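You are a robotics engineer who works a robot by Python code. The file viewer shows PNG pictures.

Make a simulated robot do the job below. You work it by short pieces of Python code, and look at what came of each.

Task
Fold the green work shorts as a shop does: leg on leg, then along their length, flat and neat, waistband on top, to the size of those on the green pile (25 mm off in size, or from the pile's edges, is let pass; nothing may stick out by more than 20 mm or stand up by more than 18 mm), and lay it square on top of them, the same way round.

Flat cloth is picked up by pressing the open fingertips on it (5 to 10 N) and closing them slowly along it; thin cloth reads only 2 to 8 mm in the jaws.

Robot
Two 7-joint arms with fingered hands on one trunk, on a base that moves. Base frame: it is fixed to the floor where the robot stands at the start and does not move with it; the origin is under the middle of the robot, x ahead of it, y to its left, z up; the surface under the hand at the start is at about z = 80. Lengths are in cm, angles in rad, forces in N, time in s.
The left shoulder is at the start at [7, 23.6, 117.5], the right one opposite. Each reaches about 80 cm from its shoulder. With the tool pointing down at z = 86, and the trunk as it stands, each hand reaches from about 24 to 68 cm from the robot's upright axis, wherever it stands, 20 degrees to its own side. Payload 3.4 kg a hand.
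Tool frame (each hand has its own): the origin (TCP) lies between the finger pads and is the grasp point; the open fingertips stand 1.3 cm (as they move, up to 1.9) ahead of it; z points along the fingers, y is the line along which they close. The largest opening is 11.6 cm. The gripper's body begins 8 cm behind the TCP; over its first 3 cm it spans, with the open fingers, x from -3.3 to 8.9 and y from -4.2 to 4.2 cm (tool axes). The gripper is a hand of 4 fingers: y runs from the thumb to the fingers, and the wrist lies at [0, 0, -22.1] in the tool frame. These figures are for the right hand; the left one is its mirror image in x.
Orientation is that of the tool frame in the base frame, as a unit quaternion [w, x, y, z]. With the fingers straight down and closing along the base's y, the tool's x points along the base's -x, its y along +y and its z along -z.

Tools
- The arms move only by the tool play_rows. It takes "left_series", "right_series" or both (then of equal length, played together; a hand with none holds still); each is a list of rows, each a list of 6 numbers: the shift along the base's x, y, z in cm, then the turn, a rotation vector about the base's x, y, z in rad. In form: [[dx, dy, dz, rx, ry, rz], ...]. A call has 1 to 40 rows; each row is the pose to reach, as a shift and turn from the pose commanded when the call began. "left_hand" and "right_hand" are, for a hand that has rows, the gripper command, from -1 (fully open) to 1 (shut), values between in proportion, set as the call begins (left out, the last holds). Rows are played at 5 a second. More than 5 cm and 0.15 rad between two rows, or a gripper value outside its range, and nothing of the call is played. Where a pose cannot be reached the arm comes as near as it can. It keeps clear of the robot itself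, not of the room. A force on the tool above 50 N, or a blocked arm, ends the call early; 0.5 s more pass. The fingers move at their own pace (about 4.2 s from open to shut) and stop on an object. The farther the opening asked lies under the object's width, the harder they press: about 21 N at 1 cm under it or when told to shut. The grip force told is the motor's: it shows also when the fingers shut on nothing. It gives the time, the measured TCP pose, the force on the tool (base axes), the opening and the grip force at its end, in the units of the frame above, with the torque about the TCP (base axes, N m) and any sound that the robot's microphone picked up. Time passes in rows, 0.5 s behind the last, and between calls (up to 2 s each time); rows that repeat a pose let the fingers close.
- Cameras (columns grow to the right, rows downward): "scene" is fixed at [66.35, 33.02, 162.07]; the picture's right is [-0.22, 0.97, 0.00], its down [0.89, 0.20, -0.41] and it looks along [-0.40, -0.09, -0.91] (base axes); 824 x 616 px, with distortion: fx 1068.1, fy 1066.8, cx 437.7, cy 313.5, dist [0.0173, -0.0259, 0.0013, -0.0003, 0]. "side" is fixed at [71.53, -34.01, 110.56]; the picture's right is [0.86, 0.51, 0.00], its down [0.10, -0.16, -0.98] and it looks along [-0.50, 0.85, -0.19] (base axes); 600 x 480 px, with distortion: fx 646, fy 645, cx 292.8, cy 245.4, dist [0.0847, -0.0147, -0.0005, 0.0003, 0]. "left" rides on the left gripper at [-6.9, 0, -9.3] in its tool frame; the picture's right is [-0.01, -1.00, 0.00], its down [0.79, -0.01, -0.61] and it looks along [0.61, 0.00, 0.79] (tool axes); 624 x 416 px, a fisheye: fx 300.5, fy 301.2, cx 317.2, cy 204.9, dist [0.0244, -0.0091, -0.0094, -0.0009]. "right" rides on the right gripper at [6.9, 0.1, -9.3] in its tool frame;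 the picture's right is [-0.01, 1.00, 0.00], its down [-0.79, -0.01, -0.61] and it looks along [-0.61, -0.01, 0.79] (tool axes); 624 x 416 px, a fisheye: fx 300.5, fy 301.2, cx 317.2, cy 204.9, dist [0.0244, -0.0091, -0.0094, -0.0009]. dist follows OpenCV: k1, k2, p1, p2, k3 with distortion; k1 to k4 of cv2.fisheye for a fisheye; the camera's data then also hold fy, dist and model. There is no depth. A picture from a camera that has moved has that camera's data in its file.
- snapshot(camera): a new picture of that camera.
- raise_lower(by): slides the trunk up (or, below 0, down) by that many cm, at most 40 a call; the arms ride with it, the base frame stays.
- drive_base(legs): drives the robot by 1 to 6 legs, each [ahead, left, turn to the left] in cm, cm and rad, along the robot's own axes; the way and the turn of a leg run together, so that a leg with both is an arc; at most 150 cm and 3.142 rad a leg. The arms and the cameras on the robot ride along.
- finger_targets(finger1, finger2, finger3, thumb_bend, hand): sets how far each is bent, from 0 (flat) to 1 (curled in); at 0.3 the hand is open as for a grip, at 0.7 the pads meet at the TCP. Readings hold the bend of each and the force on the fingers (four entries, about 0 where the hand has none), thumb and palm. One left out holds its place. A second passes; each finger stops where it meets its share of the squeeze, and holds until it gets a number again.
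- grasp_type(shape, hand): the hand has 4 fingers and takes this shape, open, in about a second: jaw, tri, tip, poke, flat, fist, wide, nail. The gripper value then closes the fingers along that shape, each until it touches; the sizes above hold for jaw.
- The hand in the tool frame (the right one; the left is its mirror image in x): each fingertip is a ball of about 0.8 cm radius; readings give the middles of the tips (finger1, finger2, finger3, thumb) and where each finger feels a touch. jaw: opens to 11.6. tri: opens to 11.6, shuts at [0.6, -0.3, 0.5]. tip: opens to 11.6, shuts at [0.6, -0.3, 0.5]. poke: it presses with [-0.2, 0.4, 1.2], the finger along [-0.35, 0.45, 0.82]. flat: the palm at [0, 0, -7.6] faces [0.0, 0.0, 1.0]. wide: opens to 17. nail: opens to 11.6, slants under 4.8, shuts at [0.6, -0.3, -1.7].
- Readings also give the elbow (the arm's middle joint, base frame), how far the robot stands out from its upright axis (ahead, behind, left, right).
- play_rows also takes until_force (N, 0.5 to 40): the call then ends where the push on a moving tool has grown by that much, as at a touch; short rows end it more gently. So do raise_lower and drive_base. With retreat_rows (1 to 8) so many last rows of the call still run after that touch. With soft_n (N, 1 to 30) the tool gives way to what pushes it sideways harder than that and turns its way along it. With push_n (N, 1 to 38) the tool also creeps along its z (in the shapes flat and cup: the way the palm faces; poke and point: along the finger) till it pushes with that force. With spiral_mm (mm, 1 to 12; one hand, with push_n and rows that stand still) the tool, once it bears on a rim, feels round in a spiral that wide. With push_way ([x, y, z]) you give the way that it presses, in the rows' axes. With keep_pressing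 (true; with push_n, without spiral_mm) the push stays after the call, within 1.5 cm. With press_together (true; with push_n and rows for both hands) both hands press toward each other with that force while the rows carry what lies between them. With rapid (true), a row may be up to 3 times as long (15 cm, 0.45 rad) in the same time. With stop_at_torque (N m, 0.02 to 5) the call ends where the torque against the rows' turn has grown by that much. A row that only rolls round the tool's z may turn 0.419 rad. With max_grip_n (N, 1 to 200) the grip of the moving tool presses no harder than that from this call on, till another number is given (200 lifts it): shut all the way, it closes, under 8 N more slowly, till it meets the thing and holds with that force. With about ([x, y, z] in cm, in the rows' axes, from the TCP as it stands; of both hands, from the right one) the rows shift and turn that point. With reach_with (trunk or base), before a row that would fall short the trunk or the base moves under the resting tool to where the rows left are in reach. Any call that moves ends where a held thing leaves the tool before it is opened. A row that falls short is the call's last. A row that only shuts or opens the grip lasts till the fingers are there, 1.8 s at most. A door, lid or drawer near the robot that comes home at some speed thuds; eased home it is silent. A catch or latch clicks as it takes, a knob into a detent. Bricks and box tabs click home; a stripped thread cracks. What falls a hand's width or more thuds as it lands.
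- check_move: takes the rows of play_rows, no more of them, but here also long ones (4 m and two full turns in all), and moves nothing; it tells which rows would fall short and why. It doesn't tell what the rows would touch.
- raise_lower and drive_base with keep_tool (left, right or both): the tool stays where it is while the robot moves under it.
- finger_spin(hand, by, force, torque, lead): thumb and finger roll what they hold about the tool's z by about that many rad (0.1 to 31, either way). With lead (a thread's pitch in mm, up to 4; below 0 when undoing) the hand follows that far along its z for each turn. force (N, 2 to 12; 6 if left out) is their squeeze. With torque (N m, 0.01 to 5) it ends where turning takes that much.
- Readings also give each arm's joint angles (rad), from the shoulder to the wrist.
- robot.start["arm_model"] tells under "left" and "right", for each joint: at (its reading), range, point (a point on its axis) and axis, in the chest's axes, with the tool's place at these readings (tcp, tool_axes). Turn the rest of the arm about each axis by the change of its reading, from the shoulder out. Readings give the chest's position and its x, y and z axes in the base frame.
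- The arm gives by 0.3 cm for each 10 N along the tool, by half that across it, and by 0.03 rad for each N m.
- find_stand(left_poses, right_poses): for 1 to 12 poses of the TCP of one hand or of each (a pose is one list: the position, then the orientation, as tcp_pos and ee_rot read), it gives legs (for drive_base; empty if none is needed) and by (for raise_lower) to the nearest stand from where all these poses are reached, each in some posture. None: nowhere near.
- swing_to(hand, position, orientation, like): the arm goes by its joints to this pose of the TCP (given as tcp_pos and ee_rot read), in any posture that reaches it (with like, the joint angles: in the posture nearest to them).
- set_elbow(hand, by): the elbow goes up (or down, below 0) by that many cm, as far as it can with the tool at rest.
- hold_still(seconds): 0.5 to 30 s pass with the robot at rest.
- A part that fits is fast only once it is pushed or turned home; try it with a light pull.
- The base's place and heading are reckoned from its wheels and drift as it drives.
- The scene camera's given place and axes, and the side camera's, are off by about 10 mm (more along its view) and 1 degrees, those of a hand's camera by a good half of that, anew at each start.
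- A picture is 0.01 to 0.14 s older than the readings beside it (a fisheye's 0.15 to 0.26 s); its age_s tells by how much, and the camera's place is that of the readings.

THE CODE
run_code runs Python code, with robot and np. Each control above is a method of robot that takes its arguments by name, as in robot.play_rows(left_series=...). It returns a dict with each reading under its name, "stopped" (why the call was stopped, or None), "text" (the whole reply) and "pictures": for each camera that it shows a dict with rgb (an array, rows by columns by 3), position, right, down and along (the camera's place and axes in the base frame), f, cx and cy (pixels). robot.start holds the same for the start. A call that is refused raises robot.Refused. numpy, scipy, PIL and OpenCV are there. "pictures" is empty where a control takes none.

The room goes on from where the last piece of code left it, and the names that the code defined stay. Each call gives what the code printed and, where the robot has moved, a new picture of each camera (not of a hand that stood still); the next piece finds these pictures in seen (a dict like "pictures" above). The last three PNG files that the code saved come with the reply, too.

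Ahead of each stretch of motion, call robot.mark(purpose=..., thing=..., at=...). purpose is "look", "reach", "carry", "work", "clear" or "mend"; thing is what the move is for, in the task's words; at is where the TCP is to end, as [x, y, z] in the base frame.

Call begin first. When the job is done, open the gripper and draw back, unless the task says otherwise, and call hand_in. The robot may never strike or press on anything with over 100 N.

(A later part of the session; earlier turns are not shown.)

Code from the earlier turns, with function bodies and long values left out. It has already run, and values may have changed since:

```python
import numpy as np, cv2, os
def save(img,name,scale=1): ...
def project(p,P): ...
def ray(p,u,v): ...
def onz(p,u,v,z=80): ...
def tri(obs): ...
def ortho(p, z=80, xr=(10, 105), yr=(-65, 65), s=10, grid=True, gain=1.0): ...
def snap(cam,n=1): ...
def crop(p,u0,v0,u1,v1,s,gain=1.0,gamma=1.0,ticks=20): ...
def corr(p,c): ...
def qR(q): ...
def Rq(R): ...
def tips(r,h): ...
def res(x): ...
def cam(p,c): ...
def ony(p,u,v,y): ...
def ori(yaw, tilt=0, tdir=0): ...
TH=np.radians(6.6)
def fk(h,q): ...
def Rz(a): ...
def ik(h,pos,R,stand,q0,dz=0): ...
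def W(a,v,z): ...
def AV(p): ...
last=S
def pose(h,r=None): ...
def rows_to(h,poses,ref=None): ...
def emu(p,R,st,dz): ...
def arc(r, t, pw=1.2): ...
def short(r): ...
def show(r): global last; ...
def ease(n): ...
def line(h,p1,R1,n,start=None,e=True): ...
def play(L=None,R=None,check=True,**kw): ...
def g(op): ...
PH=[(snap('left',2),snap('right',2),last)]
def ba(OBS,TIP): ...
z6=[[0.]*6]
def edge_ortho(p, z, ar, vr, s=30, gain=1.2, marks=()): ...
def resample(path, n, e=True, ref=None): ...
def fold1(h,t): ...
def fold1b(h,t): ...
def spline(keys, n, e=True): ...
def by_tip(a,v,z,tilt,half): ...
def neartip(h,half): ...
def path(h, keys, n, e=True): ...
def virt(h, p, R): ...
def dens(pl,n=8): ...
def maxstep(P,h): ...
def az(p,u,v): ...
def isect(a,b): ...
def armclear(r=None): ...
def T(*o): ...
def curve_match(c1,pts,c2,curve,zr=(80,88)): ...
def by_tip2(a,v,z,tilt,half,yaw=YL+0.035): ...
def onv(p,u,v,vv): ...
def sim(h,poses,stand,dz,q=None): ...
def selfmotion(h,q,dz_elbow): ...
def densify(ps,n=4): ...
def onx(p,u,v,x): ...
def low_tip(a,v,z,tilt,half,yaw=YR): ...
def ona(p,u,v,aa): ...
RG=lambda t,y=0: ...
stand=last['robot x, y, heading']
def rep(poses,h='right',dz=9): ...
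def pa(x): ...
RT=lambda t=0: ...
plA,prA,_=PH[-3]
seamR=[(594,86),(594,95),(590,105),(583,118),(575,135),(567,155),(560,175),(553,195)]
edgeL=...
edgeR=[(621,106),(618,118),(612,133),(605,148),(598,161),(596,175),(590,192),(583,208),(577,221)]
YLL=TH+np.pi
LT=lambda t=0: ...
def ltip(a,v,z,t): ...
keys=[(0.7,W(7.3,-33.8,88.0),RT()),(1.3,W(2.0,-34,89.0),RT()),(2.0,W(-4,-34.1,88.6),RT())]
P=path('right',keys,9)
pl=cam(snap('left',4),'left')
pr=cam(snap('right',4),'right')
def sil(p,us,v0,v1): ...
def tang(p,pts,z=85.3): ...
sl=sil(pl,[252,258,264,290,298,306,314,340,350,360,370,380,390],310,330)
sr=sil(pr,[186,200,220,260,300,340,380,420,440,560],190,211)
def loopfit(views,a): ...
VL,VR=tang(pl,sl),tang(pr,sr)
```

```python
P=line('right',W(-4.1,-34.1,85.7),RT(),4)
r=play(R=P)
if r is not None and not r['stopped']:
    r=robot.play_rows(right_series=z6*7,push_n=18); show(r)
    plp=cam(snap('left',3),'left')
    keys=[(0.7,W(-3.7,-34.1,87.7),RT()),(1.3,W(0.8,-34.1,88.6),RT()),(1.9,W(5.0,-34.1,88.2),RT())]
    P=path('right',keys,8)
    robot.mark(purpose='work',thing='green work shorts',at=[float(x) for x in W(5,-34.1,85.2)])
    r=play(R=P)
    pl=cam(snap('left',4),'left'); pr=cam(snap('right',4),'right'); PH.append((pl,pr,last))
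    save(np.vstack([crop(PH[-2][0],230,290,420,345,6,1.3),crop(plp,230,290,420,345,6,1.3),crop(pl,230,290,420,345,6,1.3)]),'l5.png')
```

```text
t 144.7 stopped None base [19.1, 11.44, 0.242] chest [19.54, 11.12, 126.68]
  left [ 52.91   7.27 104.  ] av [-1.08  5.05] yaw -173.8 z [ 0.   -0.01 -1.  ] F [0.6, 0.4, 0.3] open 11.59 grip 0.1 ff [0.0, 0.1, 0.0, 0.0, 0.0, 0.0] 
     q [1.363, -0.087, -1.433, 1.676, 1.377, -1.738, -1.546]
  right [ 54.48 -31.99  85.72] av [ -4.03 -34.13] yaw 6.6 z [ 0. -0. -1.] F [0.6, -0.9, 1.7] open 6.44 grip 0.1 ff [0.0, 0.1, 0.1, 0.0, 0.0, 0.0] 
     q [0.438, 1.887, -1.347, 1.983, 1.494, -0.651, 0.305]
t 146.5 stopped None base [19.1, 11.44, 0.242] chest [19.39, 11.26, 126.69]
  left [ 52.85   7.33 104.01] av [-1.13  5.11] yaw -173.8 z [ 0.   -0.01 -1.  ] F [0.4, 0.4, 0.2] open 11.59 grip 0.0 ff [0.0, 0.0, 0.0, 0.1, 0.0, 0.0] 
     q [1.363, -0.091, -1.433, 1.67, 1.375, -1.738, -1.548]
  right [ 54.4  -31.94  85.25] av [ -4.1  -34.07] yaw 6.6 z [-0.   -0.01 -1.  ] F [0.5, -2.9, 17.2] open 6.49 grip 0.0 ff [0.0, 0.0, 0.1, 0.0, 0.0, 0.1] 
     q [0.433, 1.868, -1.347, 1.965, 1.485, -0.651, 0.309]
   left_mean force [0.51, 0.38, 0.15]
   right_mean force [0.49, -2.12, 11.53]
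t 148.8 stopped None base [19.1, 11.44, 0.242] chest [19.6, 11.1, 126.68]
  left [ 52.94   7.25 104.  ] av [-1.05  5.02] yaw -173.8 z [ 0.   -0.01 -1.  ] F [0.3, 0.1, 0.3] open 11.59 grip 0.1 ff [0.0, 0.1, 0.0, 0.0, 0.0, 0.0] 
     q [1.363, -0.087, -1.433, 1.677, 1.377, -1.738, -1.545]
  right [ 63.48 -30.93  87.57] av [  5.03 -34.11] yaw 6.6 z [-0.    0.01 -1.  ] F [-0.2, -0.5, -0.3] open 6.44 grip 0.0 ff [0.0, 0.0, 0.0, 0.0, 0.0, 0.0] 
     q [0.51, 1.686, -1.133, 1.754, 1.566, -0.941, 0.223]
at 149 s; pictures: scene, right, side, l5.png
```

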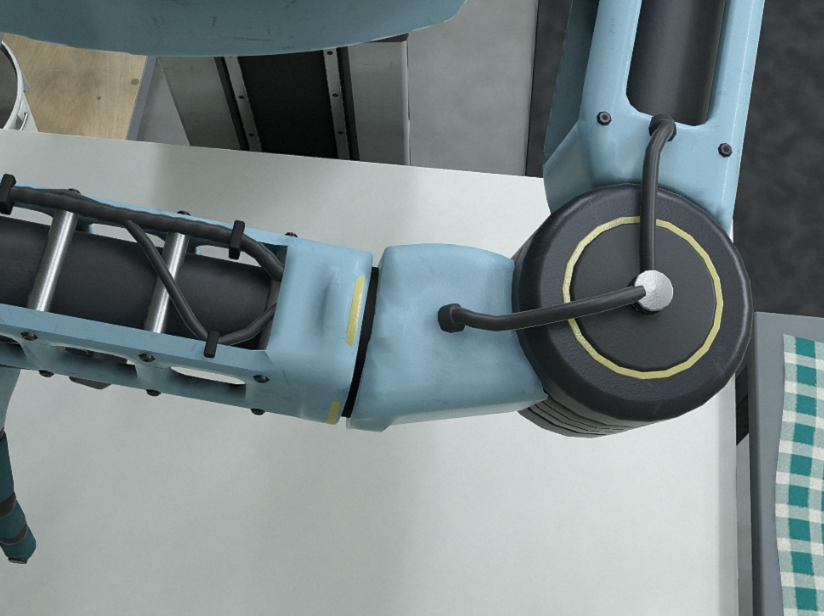

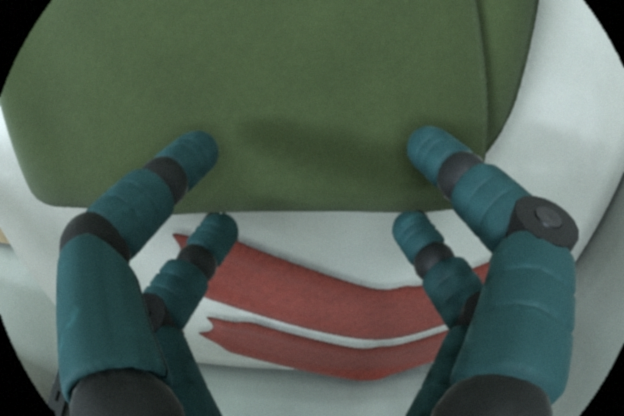

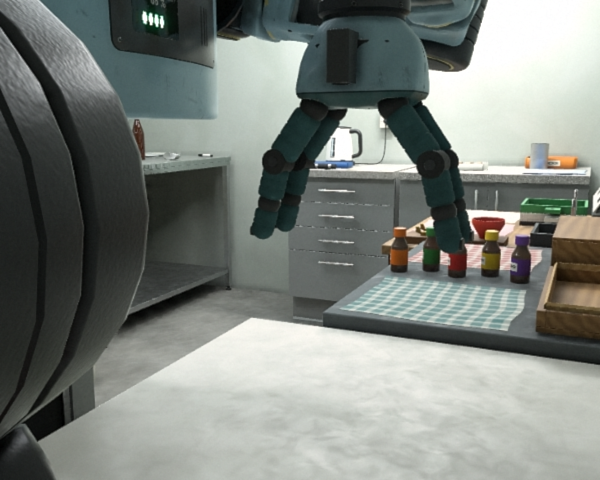

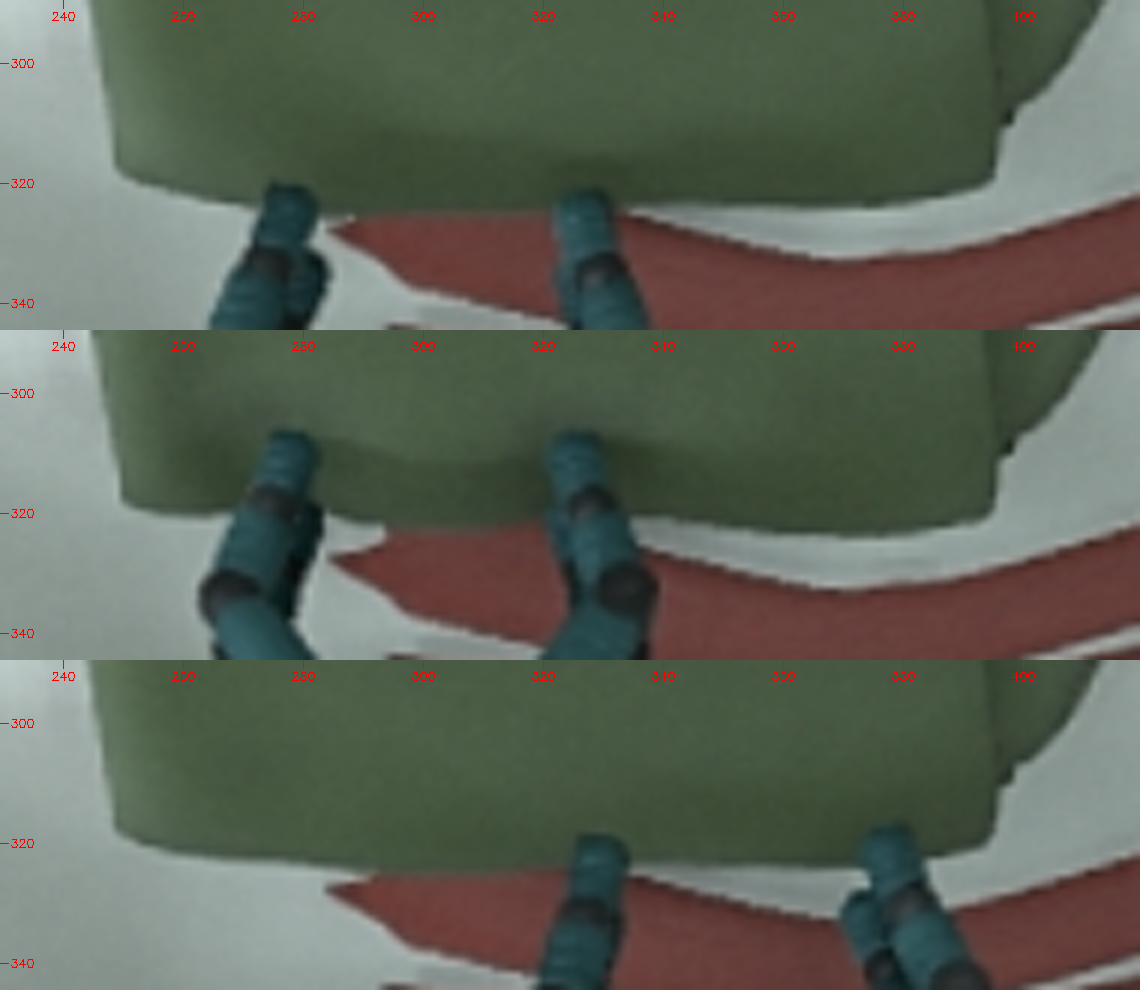

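```python
def rtip(a,v,z,t):
    R=RT(t); return W(a,v,z)-R@np.array([1.9,0,0.5]),R
P=line('right',W(5.0,-34.1,85.6),RT(),3)
r=play(R=P)
if r is not None and not r['stopped']:
    r=robot.play_rows(right_series=z6*6,push_n=18); show(r)
    p1,R1=rtip(-2.7,-12.6,88.0,0.35)
    keys=[(0.6,W(4.8,-33.6,88.2),RT(0.03)),(1.3,W(1,-24,90.5),RT(0.2)),(2.1,p1,R1)]
    P=path('right',keys,11); print(maxstep(P,'right')); rep(P[::2])
    robot.mark(purpose='work',thing='green work shorts',at=[float(x) for x in rtip(-2.7,-12.6,85,0.35)[0]])
    r=play(R=P)
    pl=cam(snap('left',4),'left'); pr=cam(snap('right',4),'right'); PH.append((pl,pr,last))
    save(crop(pr,0,0,624,416,2,1.3),'r6.png'); save(crop(pl,190,150,470,380,4,1.2),'l6.png')
```

```text
t 149.8 stopped None base [19.1, 11.44, 0.242] chest [19.55, 11.14, 126.69]
  left [ 52.9    7.28 104.01] av [-1.09  5.06] yaw -173.8 z [ 0.   -0.01 -1.  ] F [0.4, 0.2, 0.3] open 11.59 grip 0.0 ff [0.0, 0.0, 0.0, 0.0, 0.1, 0.0] 
     q [1.363, -0.087, -1.433, 1.676, 1.377, -1.738, -1.545]
  right [ 63.47 -30.9   85.69] av [  5.03 -34.08] yaw 6.6 z [ 0. -0. -1.] F [-0.2, -0.7, 2.5] open 6.44 grip 0.0 ff [0.0, 0.0, 0.0, 0.0, 0.1, 0.1] 
     q [0.489, 1.641, -1.147, 1.719, 1.527, -0.911, 0.237]
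t 151.3 stopped None base [19.1, 11.44, 0.242] chest [19.4, 11.26, 126.69]
  left [ 52.84   7.32 104.01] av [-1.14  5.1 ] yaw -173.8 z [ 0.   -0.01 -1.  ] F [0.2, 0.3, 0.4] open 11.59 grip 0.1 ff [0.1, 0.1, 0.1, 0.0, 0.0, 0.0] 
     q [1.363, -0.091, -1.433, 1.67, 1.375, -1.738, -1.548]
  right [ 63.5  -30.9   85.17] av [  5.06 -34.09] yaw 6.6 z [ 0. -0. -1.] F [0.1, -1.7, 14.7] open 6.44 grip 0.1 ff [0.0, 0.0, 0.0, 0.0, 0.0, 0.1] 
     q [0.485, 1.62, -1.148, 1.695, 1.527, -0.906, 0.229]
   left_mean force [0.3, 0.16, 0.3]
   right_mean force [-0.2, -1.23, 9.82]
(np.float64(4.521789602394894), 0.06986334487179717)
[  5.  -34.1] 85.9 [ 0.49  1.64 -1.14  1.71  1.54 -0.92  0.23] err 0.0 post 10.0 cam 9.1
[  4.9 -33.8] 87.7 [ 0.51  1.68 -1.12  1.77  1.52 -0.96  0.26] err 0.0 post 9.6 cam 9.2
[  3.4 -30.1] 89.6 [ 0.51  1.73 -1.1   1.99  1.35 -1.03  0.52] err 0.0 post 9.2 cam 13.6
[  0.5 -22.7] 90.5 [ 0.52  1.63 -1.08  2.27  1.07 -1.29  0.92] err 0.01 post 10.1 cam 22.9
[ -1.5 -17.5] 90.0 [ 0.52  1.43 -1.11  2.36  0.92 -1.54  1.13] err 0.0 post 11.9 cam 26.9
[ -2.7 -14.2] 89.1 [ 0.52  1.26 -1.16  2.37  0.82 -1.7   1.24] err 0.0 post 13.3 cam 27.1
t 154.1 stopped None base [19.1, 11.44, 0.242] chest [19.57, 11.18, 126.68]
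  left [ 52.91   7.25 104.01] av [-1.08  5.03] yaw -173.8 z [ 0.   -0.01 -1.  ] F [0.3, 0.4, -0.4] open 11.59 grip 0.1 ff [0.0, 0.0, 0.0, 0.1, 0.1, 0.0] 
     q [1.363, -0.091, -1.433, 1.674, 1.377, -1.738, -1.545]
  right [ 53.46 -12.04  88.57] av [ -2.75 -14.2 ] yaw 6.5 z [ 0.04 -0.34 -0.94] F [-0.6, -1.8, -0.6] open 6.35 grip 0.1 ff [0.0, 0.0, 0.0, 0.0, 0.0, 0.1] 
     q [0.452, 1.234, -1.112, 2.361, 0.78, -1.712, 1.244]
at 154 s; pictures: scene, right, side, r6.png, l6.png
```

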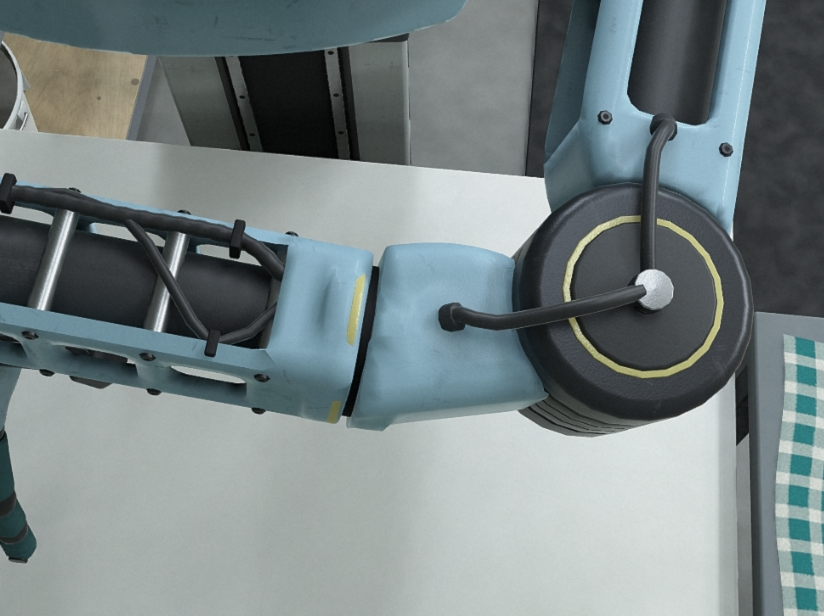

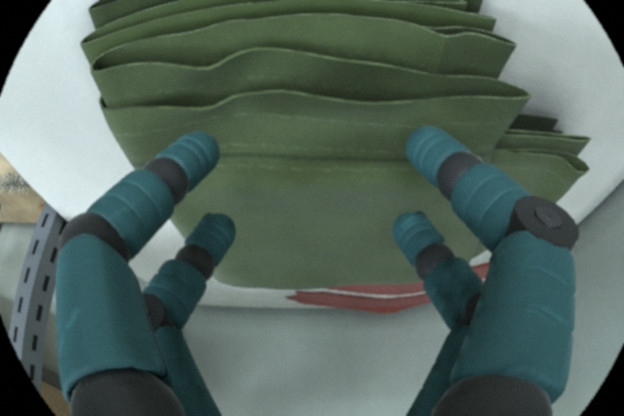

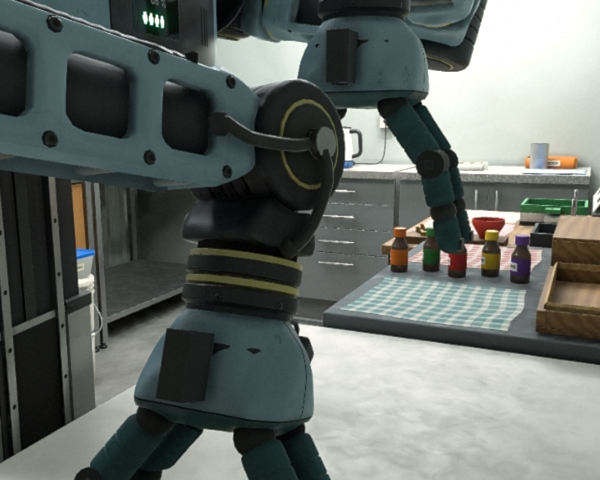

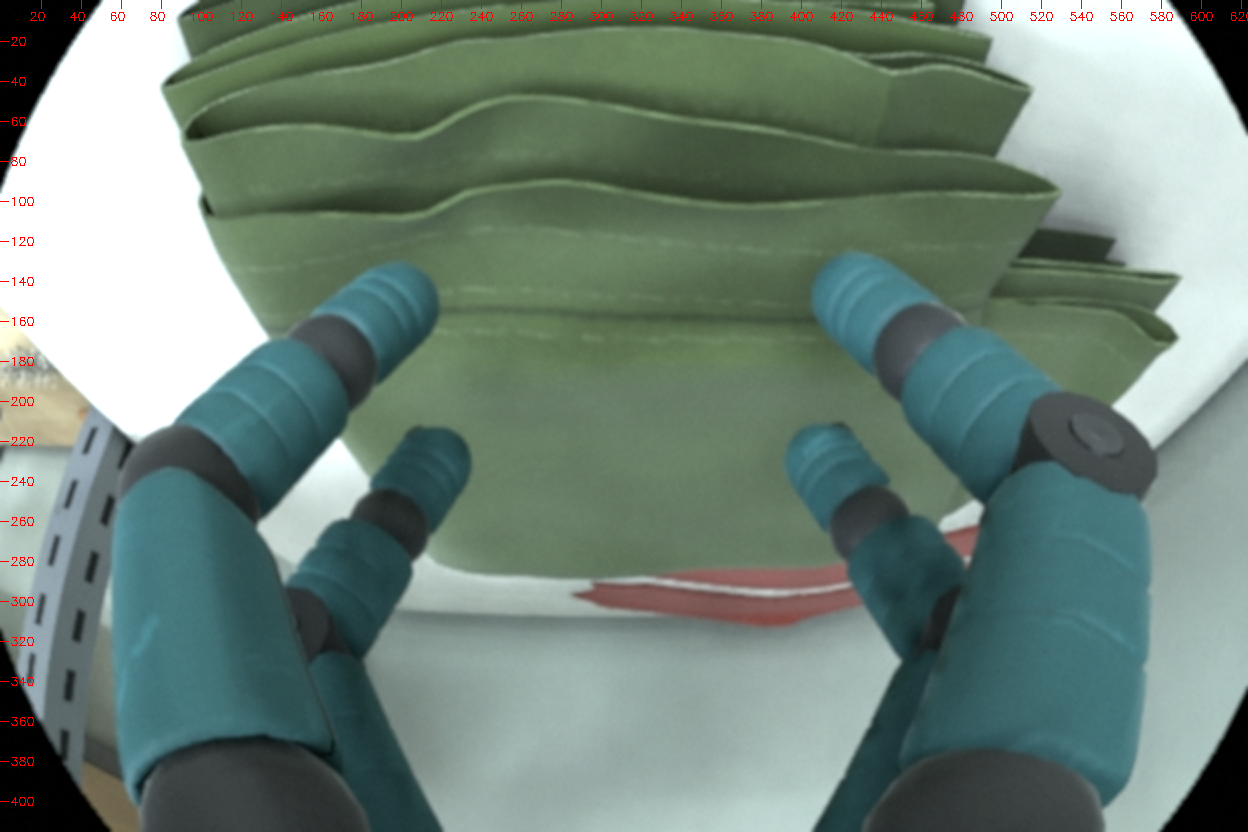

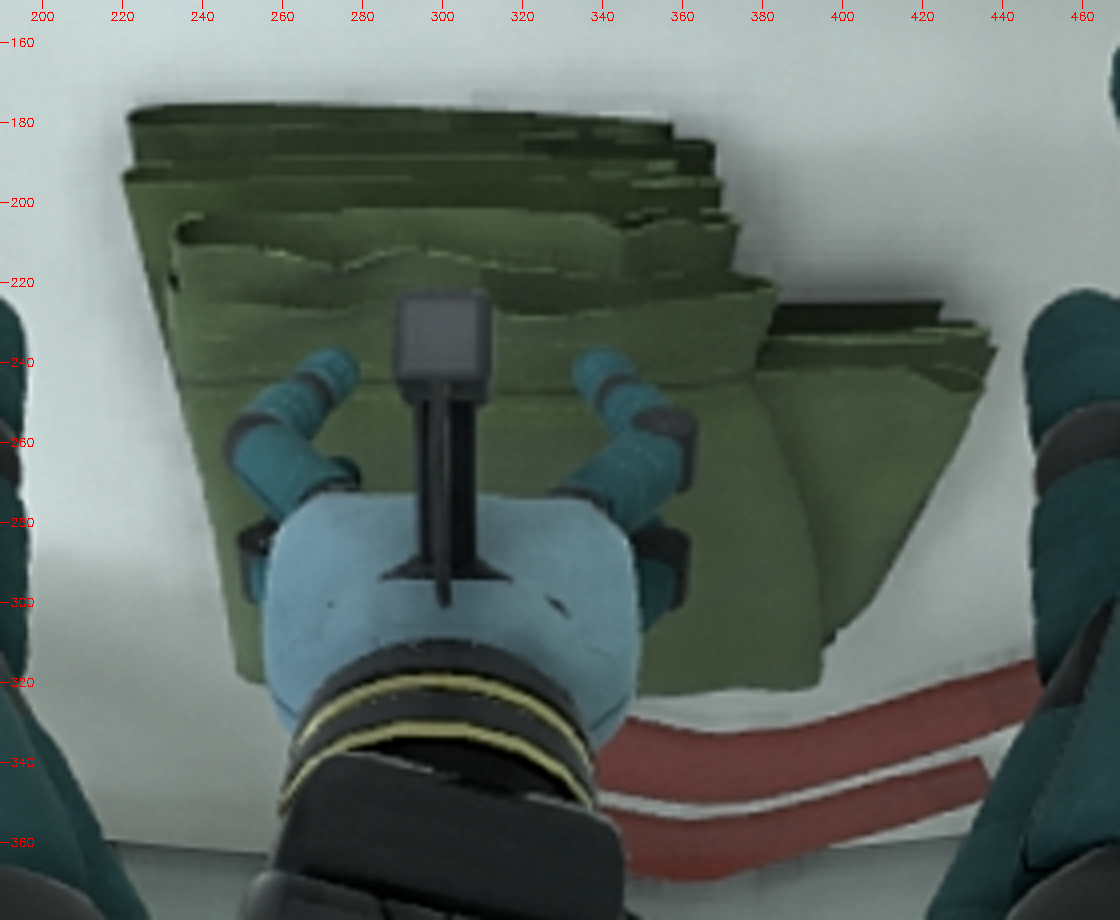

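```python
print(np.round(AV(pr['position']),2),pr['position'][2])
plB=PH[-2][0]
e1=[(102,106),(130,106),(160,106),(205,106.5),(225,100),(245,93),(280,89.5),(310,95),(340,100),(375,102),(420,98),(470,95.5),(500,97),(528,96)]
print('edge 1 (A vs now)\n',np.round(curve_match(prA,edgeR,pr,e1),2))
sm=[(135,168),(220,155),(260,156),(300,158),(350,160),(405,160)]
print('seam\n',np.round(curve_match(prA,seamR,pr,sm),2))
print('edge 1 (now vs left)\n',np.round(curve_match(pr,e1,plB,edgeL),2))
for n,a,b in [('top far corner',(529,95),(384,221)),('lower far corner',(515,45),(374.5,205)),('pile far corner',(495,19),(370,196)),('near corner 2',(91,67),(233.3,209)),('near corner 1',(100,101),(232,221)),('pile near corner',(81,44),(221,194)),('upper hem',(588,169),(435.5,247)),('lower hem',(589,138),(438.5,236.5))]:
    print(n,[np.round(x,2) for x in T((pr,*a),(plB,*b))])
sr2=sil(pr,[225,235,250,265,280,345,360,380,400,415],275,295); print(np.round(sr2,1).tolist())
for u,v in [(222,283),(235,286),(250,287),(265,288),(280,288),(300,288),(320,287),(345,285),(380,283),(410,282),(420,281.5)]:
    print((u,v),[np.round(np.r_[AV(x),x[2]],2) for x in (onv(pr,u,v,-35.5),)])
save(crop(pr,440,0,624,220,5,1.3),'r7.png'); save(crop(pr,60,0,260,180,5,1.3),'r8.png'); save(crop(pr,190,250,500,320,4,1.3),'r9.png')
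```

```text
[-2.54 -5.37] 94.68767212804738
edge 1 (A vs now)
 [[-11.92 -11.72  85.35   0.46]
 [-10.96 -11.83  85.45   0.34]
 [ -9.68 -12.05  85.45   0.89]
 [ -8.37 -12.32  85.45   0.38]
 [ -7.19 -12.55  85.4    0.4 ]
 [ -6.01 -12.17  85.5    0.46]
 [ -4.4  -11.95  85.5    0.45]
 [ -2.9  -12.07  85.65   0.76]
 [ -1.7  -12.27  85.85   1.08]]
seam
 [[-12.63 -16.    85.45   3.41]
 [-12.05 -15.88  85.55   0.76]
 [-11.28 -15.92  85.45   1.43]
 [-10.19 -15.99  85.2    0.94]
 [ -8.79 -16.05  85.     0.55]
 [ -7.15 -16.05  84.9    0.27]
 [ -5.53 -16.1   85.     0.39]
 [ -3.85 -16.11  85.15   0.74]]
edge 1 (now vs left)
 [[-11.28 -11.21  86.1    0.05]
 [ -9.71 -11.3   86.35   0.03]
 [ -9.26 -12.42  85.15   0.06]
 [ -7.26 -12.77  85.1    0.05]
 [ -6.06 -12.05  85.75   0.09]
 [ -5.25 -11.84  85.7    0.07]
 [ -3.9  -11.6   85.95   0.21]
 [ -2.89 -12.49  85.15   0.16]
 [ -1.67 -13.22  84.55   0.1 ]
 [ -0.37 -12.68  85.35   0.07]
 [  0.61 -10.97  87.25   0.06]
 [  2.17 -10.56  87.45   0.02]
 [  5.72 -12.6   84.45   0.02]
 [  6.85 -11.99  84.9    0.1 ]]
top far corner [array([  7.13, -12.11,  84.67]), array([0.03, 0.03])]
lower far corner [array([  5.76, -10.08,  83.97]), array([0.04, 0.04])]
pile far corner [array([ 5.3 , -9.62, 82.62]), array([0.1, 0.1])]
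near corner 2 [array([-11.52,  -9.66,  85.26]), array([0.06, 0.06])]
near corner 1 [array([-11.97, -11.42,  85.37]), array([0., 0.])]
pile near corner [array([-13.74,  -9.29,  82.76]), array([0.15, 0.15])]
upper hem [array([ 15.16, -16.53,  85.23]), array([0.07, 0.07])]
lower hem [array([ 15.89, -15.72,  83.53]), array([0.38, 0.38])]
[[225.0, 283.5], [235.0, 286.0], [250.0, 287.2], [265.0, 287.7], [280.0, 289.0], [345.0, 285.0], [360.0, 283.8], [380.0, 283.3], [400.0, 283.1], [415.0, 291.8]]
(222, 283) [array([-71.77, -29.83,  85.29])]
(235, 286) [array([-70.27, -30.  ,  85.58])]
(250, 287) [array([-68.63, -30.19,  85.64])]
(265, 288) [array([-67.02, -30.38,  85.71])]
(280, 288) [array([-65.44, -30.56,  85.69])]
(300, 288) [array([-63.37, -30.8 ,  85.68])]
(320, 287) [array([-61.31, -31.04,  85.59])]
(345, 285) [array([-58.74, -31.34,  85.43])]
(380, 283) [array([-55.07, -31.76,  85.35])]
(410, 282) [array([-51.82, -32.14,  85.42])]
(420, 281.5) [array([-50.69, -32.27,  85.44])]
at 154 s; pictures: r7.png, r8.png, r9.png
```

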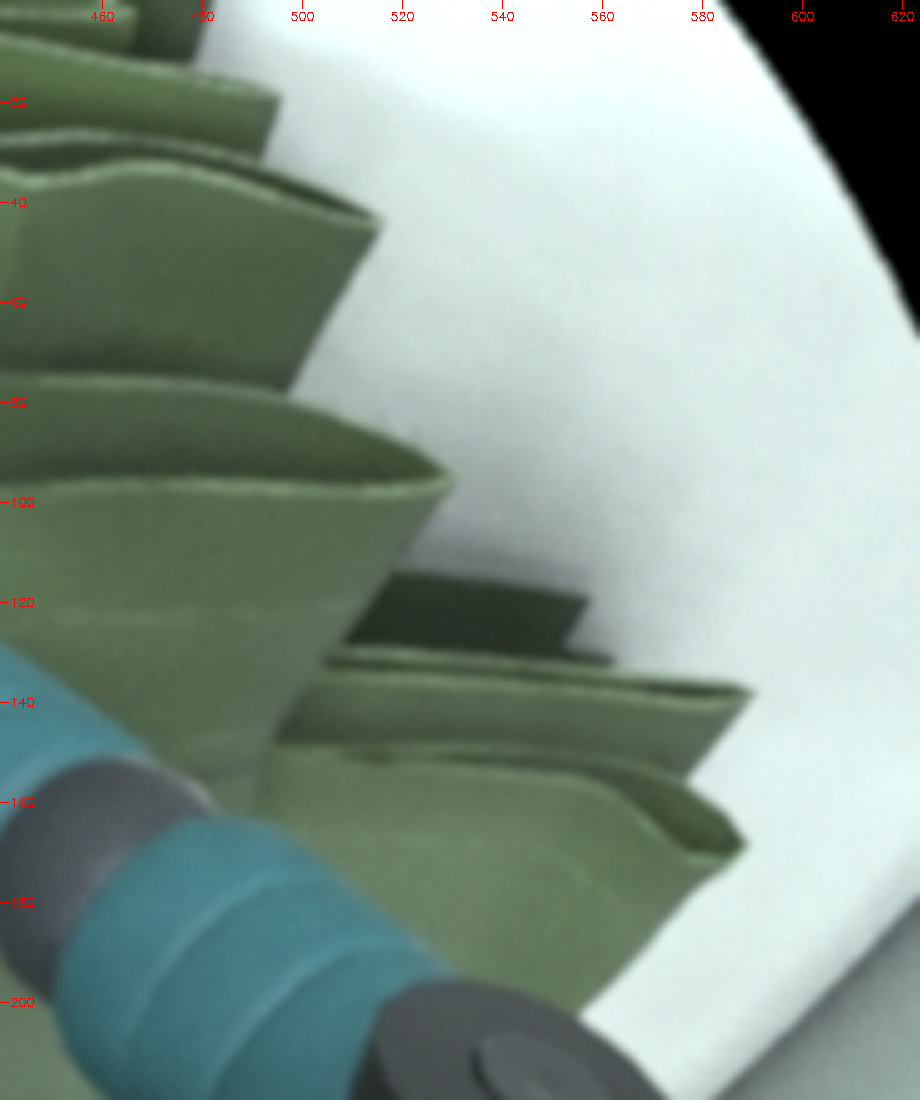

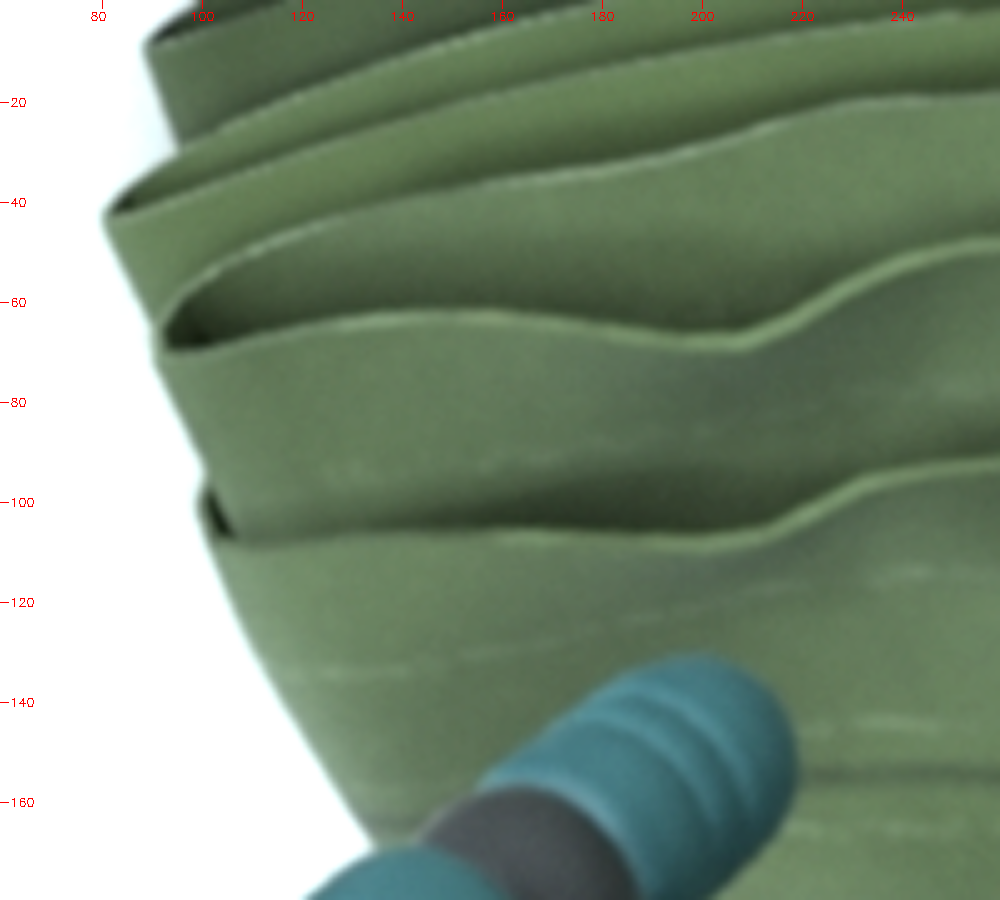

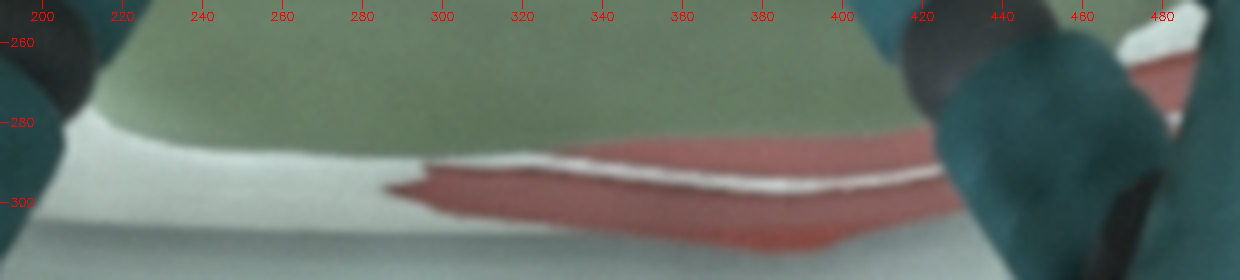

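```python
save(crop(plB,365,212,450,262,12,2.0,ticks=5),'l8.png'); save(crop(pr,490,100,610,190,9,1.6,ticks=10),'r10.png')
for n,a,b in [('pile bottom hem',(557.5,119),(424.5,225)),('pile 2nd hem',(562,131),(433,229.5))]:
    print(n,[np.round(x,2) for x in T((pr,*a),(plB,*b))], [np.round(AV(onz(pr,*a,z)),1) for z in (80.2,81,81.8,82.5)],[np.round(AV(onz(plB,*b,z)),1) for z in (80.2,81,81.8,82.5)])
print([ (i,np.round(AV(x[0]['position'])),round(x[0]['position'][2]),np.round(AV(x[1]['position'])),round(x[1]['position'][2])) for i,x in enumerate(PH) if x[0] is not None and x[1] is not None])
```

```text
pile bottom hem [array([ 14.64, -16.3 ,  80.85]), array([0.06, 0.06])] [array([ 15.4, -16.7]), array([ 14.4, -16.1]), array([ 13.4, -15.5]), array([ 12.5, -14.9])] [array([ 15., -17.]), array([ 14.6, -16.2]), array([ 14.2, -15.5]), array([ 13.9, -14.9])]
pile 2nd hem [array([ 16.55, -17.76,  80.36]), array([0.02, 0.02])] [array([ 16.7, -17.9]), array([ 15.7, -17.2]), array([ 14.6, -16.5]), array([ 13.7, -15.9])] [array([ 16.6, -17.9]), array([ 16.2, -17.2]), array([ 15.8, -16.5]), array([ 15.4, -15.8])]
[(0, array([-6., 46.]), 122, array([-26.,   6.]), 130), (1, array([-27.,  38.]), 102, array([-17.,  10.]), 106), (2, array([-28.,  38.]), 91, array([-16.,  10.]), 91), (3, array([-0., 38.]), 116, array([-0., 10.]), 104), (4, array([26., 38.]), 92, array([13., 10.]), 92), (5, array([27., 38.]), 93, array([15., 10.]), 93), (6, array([26., 37.]), 92, array([17., 12.]), 92), (7, array([ 6., 11.]), 104, array([ -7., -16.]), 111), (8, array([5., 5.]), 93, array([ -3., -20.]), 110), (9, array([5., 7.]), 91, array([ -3., -20.]), 110), (10, array([5., 6.]), 99, array([ -3., -20.]), 110), (11, array([5., 3.]), 109, array([ -3., -20.]), 110), (12, array([ 5., 36.]), 93, array([ -3.,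 -19.]), 110), (13, array([ 3., 31.]), 101, array([ -3., -20.]), 110), (14, array([ 2., 36.]), 93, array([ -3., -20.]), 110), (15, array([ 2., 32.]), 111, array([ -3., -20.]), 110), (16, array([-3., 36.]), 91, array([ -3., -20.]), 110), (17, array([-3., 31.]), 96, array([ -3., -20.]), 110), (18, array([-3., 23.]), 91, array([ -3., -20.]), 110), (19, array([-5., 18.]), 111, array([ -3., -20.]), 110), (20, array([-7., 29.]), 110, array([ 7., -6.]), 110), (21, array([-7., 29.]), 110, array([7., 6.]), 91), (22, array([-7., 29.]), 110, array([7., 7.]), 89), (23, array([-7., 29.]), 110, array([7., 7.]), 88), (24, array([-14.,  20.]), 113, array([ -7., -13.]), 103), (25, array([-1., 12.]), 113, array([ -7., -35.]), 101), (26, array([-1., 12.]), 113, array([ -7., -41.]), 92), (27, array([-1., 12.]), 113, array([ -7., -42.]), 93), (28, array([-1., 12.]), 113, array([ -6., -42.]), 93), (29, array([-1., 12.]), 113, array([-14., -34.]), 100), (30, array([-1., 13.]), 113, array([ -8., -27.]), 94), (31, array([-1., 13.]), 113, array([  8., -28.]), 94), (32, array([-1., 12.]), 113, array([ -4., -28.]), 97), (33, array([-1., 12.]), 113, array([  5., -28.]), 96), (34, array([-1., 12.]), 113, array([-3., -5.]), 95)]
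at 154 s; pictures: l8.png, r10.png
```

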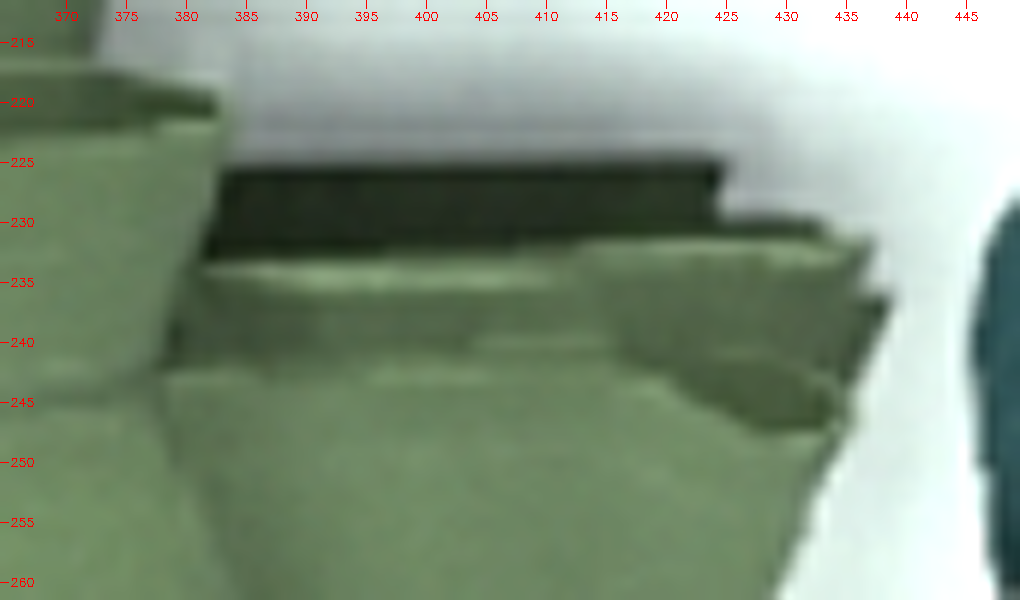

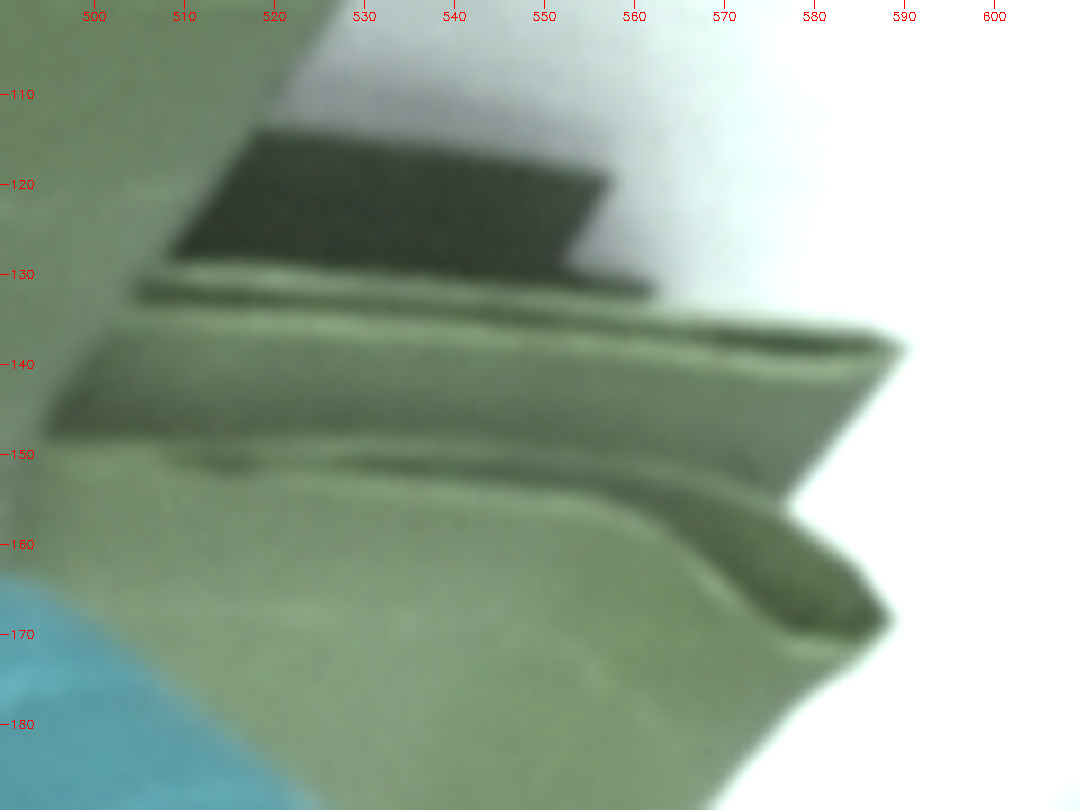

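```python
print('lower hem',[np.round(x,2) for x in T((pr,590,138.5),(plB,437.5,231.7))])
print('lower hem inner',[np.round(x,2) for x in T((pr,506,130),(plB,381.5,233.5))])
print('upper hem',[np.round(x,2) for x in T((pr,588.5,168.5),(plB,435.5,245.5))])
print('pile top hem',[np.round(AV(onz(plB,438.7,236.3,z)),1) for z in (81.5,82,82.5,83)])
ims=[]
for i,k in [(8,1),(19,0),(1,1),(7,1)]:
    p=PH[i][k]
    if 'corrected' not in p: pass
    ims.append(edge_ortho(p,82.3,(-18,21),(-41,-4),15,1.5,marks=[(15.9,-15.7),(7.1,-12.1),(5.76,-10.1),(-11.5,-9.7)]))
save(np.vstack([np.hstack(ims[:2]),np.hstack(ims[2:])]),'pile4.png')
```

```text
lower hem [array([ 15.67, -15.31,  83.49]), array([0.02, 0.02])]
lower hem inner [array([  7.23, -14.77,  84.24]), array([0.03, 0.03])]
upper hem [array([ 15.12, -16.39,  85.2 ]), array([0.01, 0.01])]
pile top hem [array([ 17.3, -18.2]), array([ 17. , -17.7]), array([ 16.7, -17.2]), array([ 16.4, -16.7])]
at 154 s; pictures: pile4.png
```

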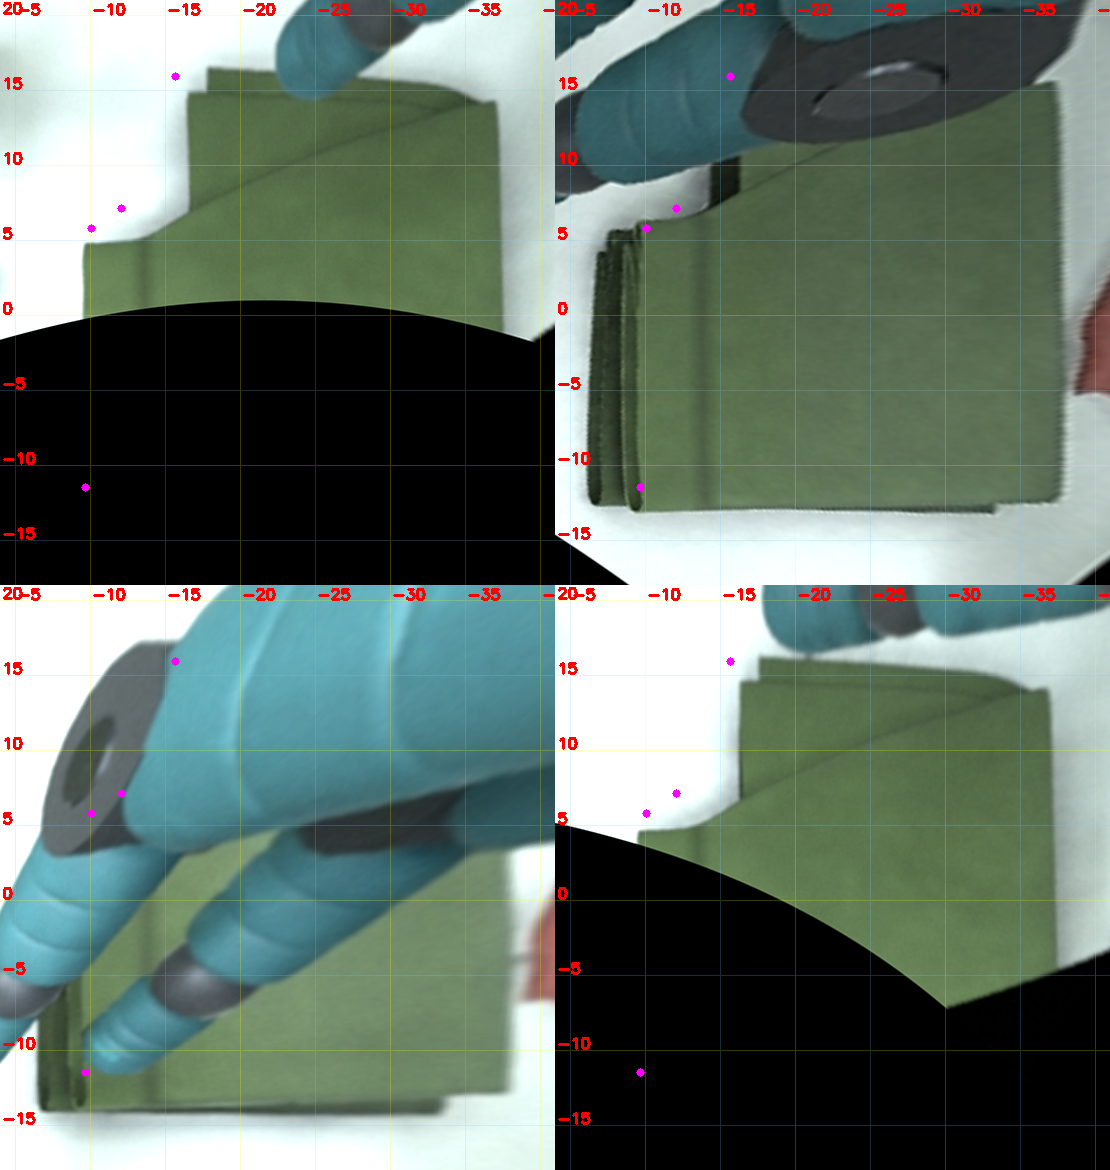

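```python
p1,R1=rtip(-2.5,-13.2,86.9,0.35); p2,R2=rtip(-2.5,-13.2,85.0,0.35)
P=path('right',[(1.3,p1,R1),(2.0,p2,R2)],10)
for p,R in P: print(np.round(AV(p),1),round(p[2],1),end=' | ')
robot.mark(purpose='work',thing='green work shorts',at=[float(x) for x in rtip(-3.9,-12.6,84.3,0.35)[0]])
r=play(R=P,right_hand=-1)
if r is not None and not r['stopped']:
    d=W(-1.4,0.6,0)-W(0,0,0)
    rows=z6*4+[[float(x) for x in (*(d*k),0,0,0)] for k in (0.15,0.4,0.65,0.88,1.0)]
    r=robot.play_rows(right_series=rows,push_n=5,push_way=[0,0,-1]); show(r)
    print([ (np.round(AV(x),1),round(x[2],2)) for x in tips(last,'right')])
pl=cam(snap('left',4),'left'); pr=cam(snap('right',4),'right'); PH.append((pl,pr,last))
save(crop(pr,0,0,624,416,2,1.3),'r11.png'); save(crop(pl,190,150,470,380,4,1.2),'l11.png')
```

```text
[ -2.7 -14.3] 88.6 | [ -2.7 -14.4] 88.5 | [ -2.6 -14.6] 88.5 | [ -2.6 -14.7] 88.4 | [ -2.5 -14.8] 88.2 | [ -2.5 -14.8] 88.1 | [ -2.5 -14.8] 87.7 | [ -2.5 -14.8] 87.2 | [ -2.5 -14.8] 86.6 | [ -2.5 -14.8] 86.1 | t 156.6 stopped None base [19.1, 11.44, 0.242] chest [19.57, 11.18, 126.68]
  left [ 52.92   7.26 104.  ] av [-1.07  5.04] yaw -173.8 z [ 0.   -0.01 -1.  ] F [0.3, 0.3, -0.2] open 11.59 grip 0.1 ff [0.0, 0.0, 0.0, 0.0, 0.0, 0.0] 
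     q [1.363, -0.091, -1.433, 1.674, 1.375, -1.738, -1.545]
  right [ 53.76 -12.62  86.11] av [ -2.52 -14.81] yaw 6.4 z [ 0.04 -0.34 -0.94] F [-0.8, -1.7, 0.3] open 11.57 grip 0.1 ff [0.0, 0.1, 0.0, 0.0, 0.0, 0.0] 
     q [0.421, 1.216, -1.138, 2.293, 0.726, -1.653, 1.225]
t 159.1 stopped None base [19.1, 11.44, 0.242] chest [19.6, 11.2, 126.69]
  left [ 52.94   7.27 103.99] av [-1.05  5.04] yaw -173.8 z [ 0.   -0.01 -1.  ] F [0.3, 0.5, -0.2] open 11.59 grip 0.1 ff [0.1, 0.0, 0.0, 0.0, 0.0, 0.0] 
     q [1.363, -0.091, -1.433, 1.674, 1.375, -1.738, -1.545]
  right [ 52.43 -12.18  85.55] av [ -3.79 -14.22] yaw 6.4 z [ 0.04 -0.34 -0.94] F [3.0, -2.7, 4.8] open 11.59 grip 0.0 ff [0.1, 0.0, 0.0, 0.0, 0.0, 0.0] 
     q [0.394, 1.206, -1.157, 2.313, 0.691, -1.655, 1.262]
[(array([  2.9, -12.7]), np.float64(84.54)), (array([  2.8, -16.2]), np.float64(85.75)), (array([-10.4, -16.2]), np.float64(85.68)), (array([-10.4, -12.7]), np.float64(84.44))]
at 159 s; pictures: scene, right, side, r11.png, l11.png
```

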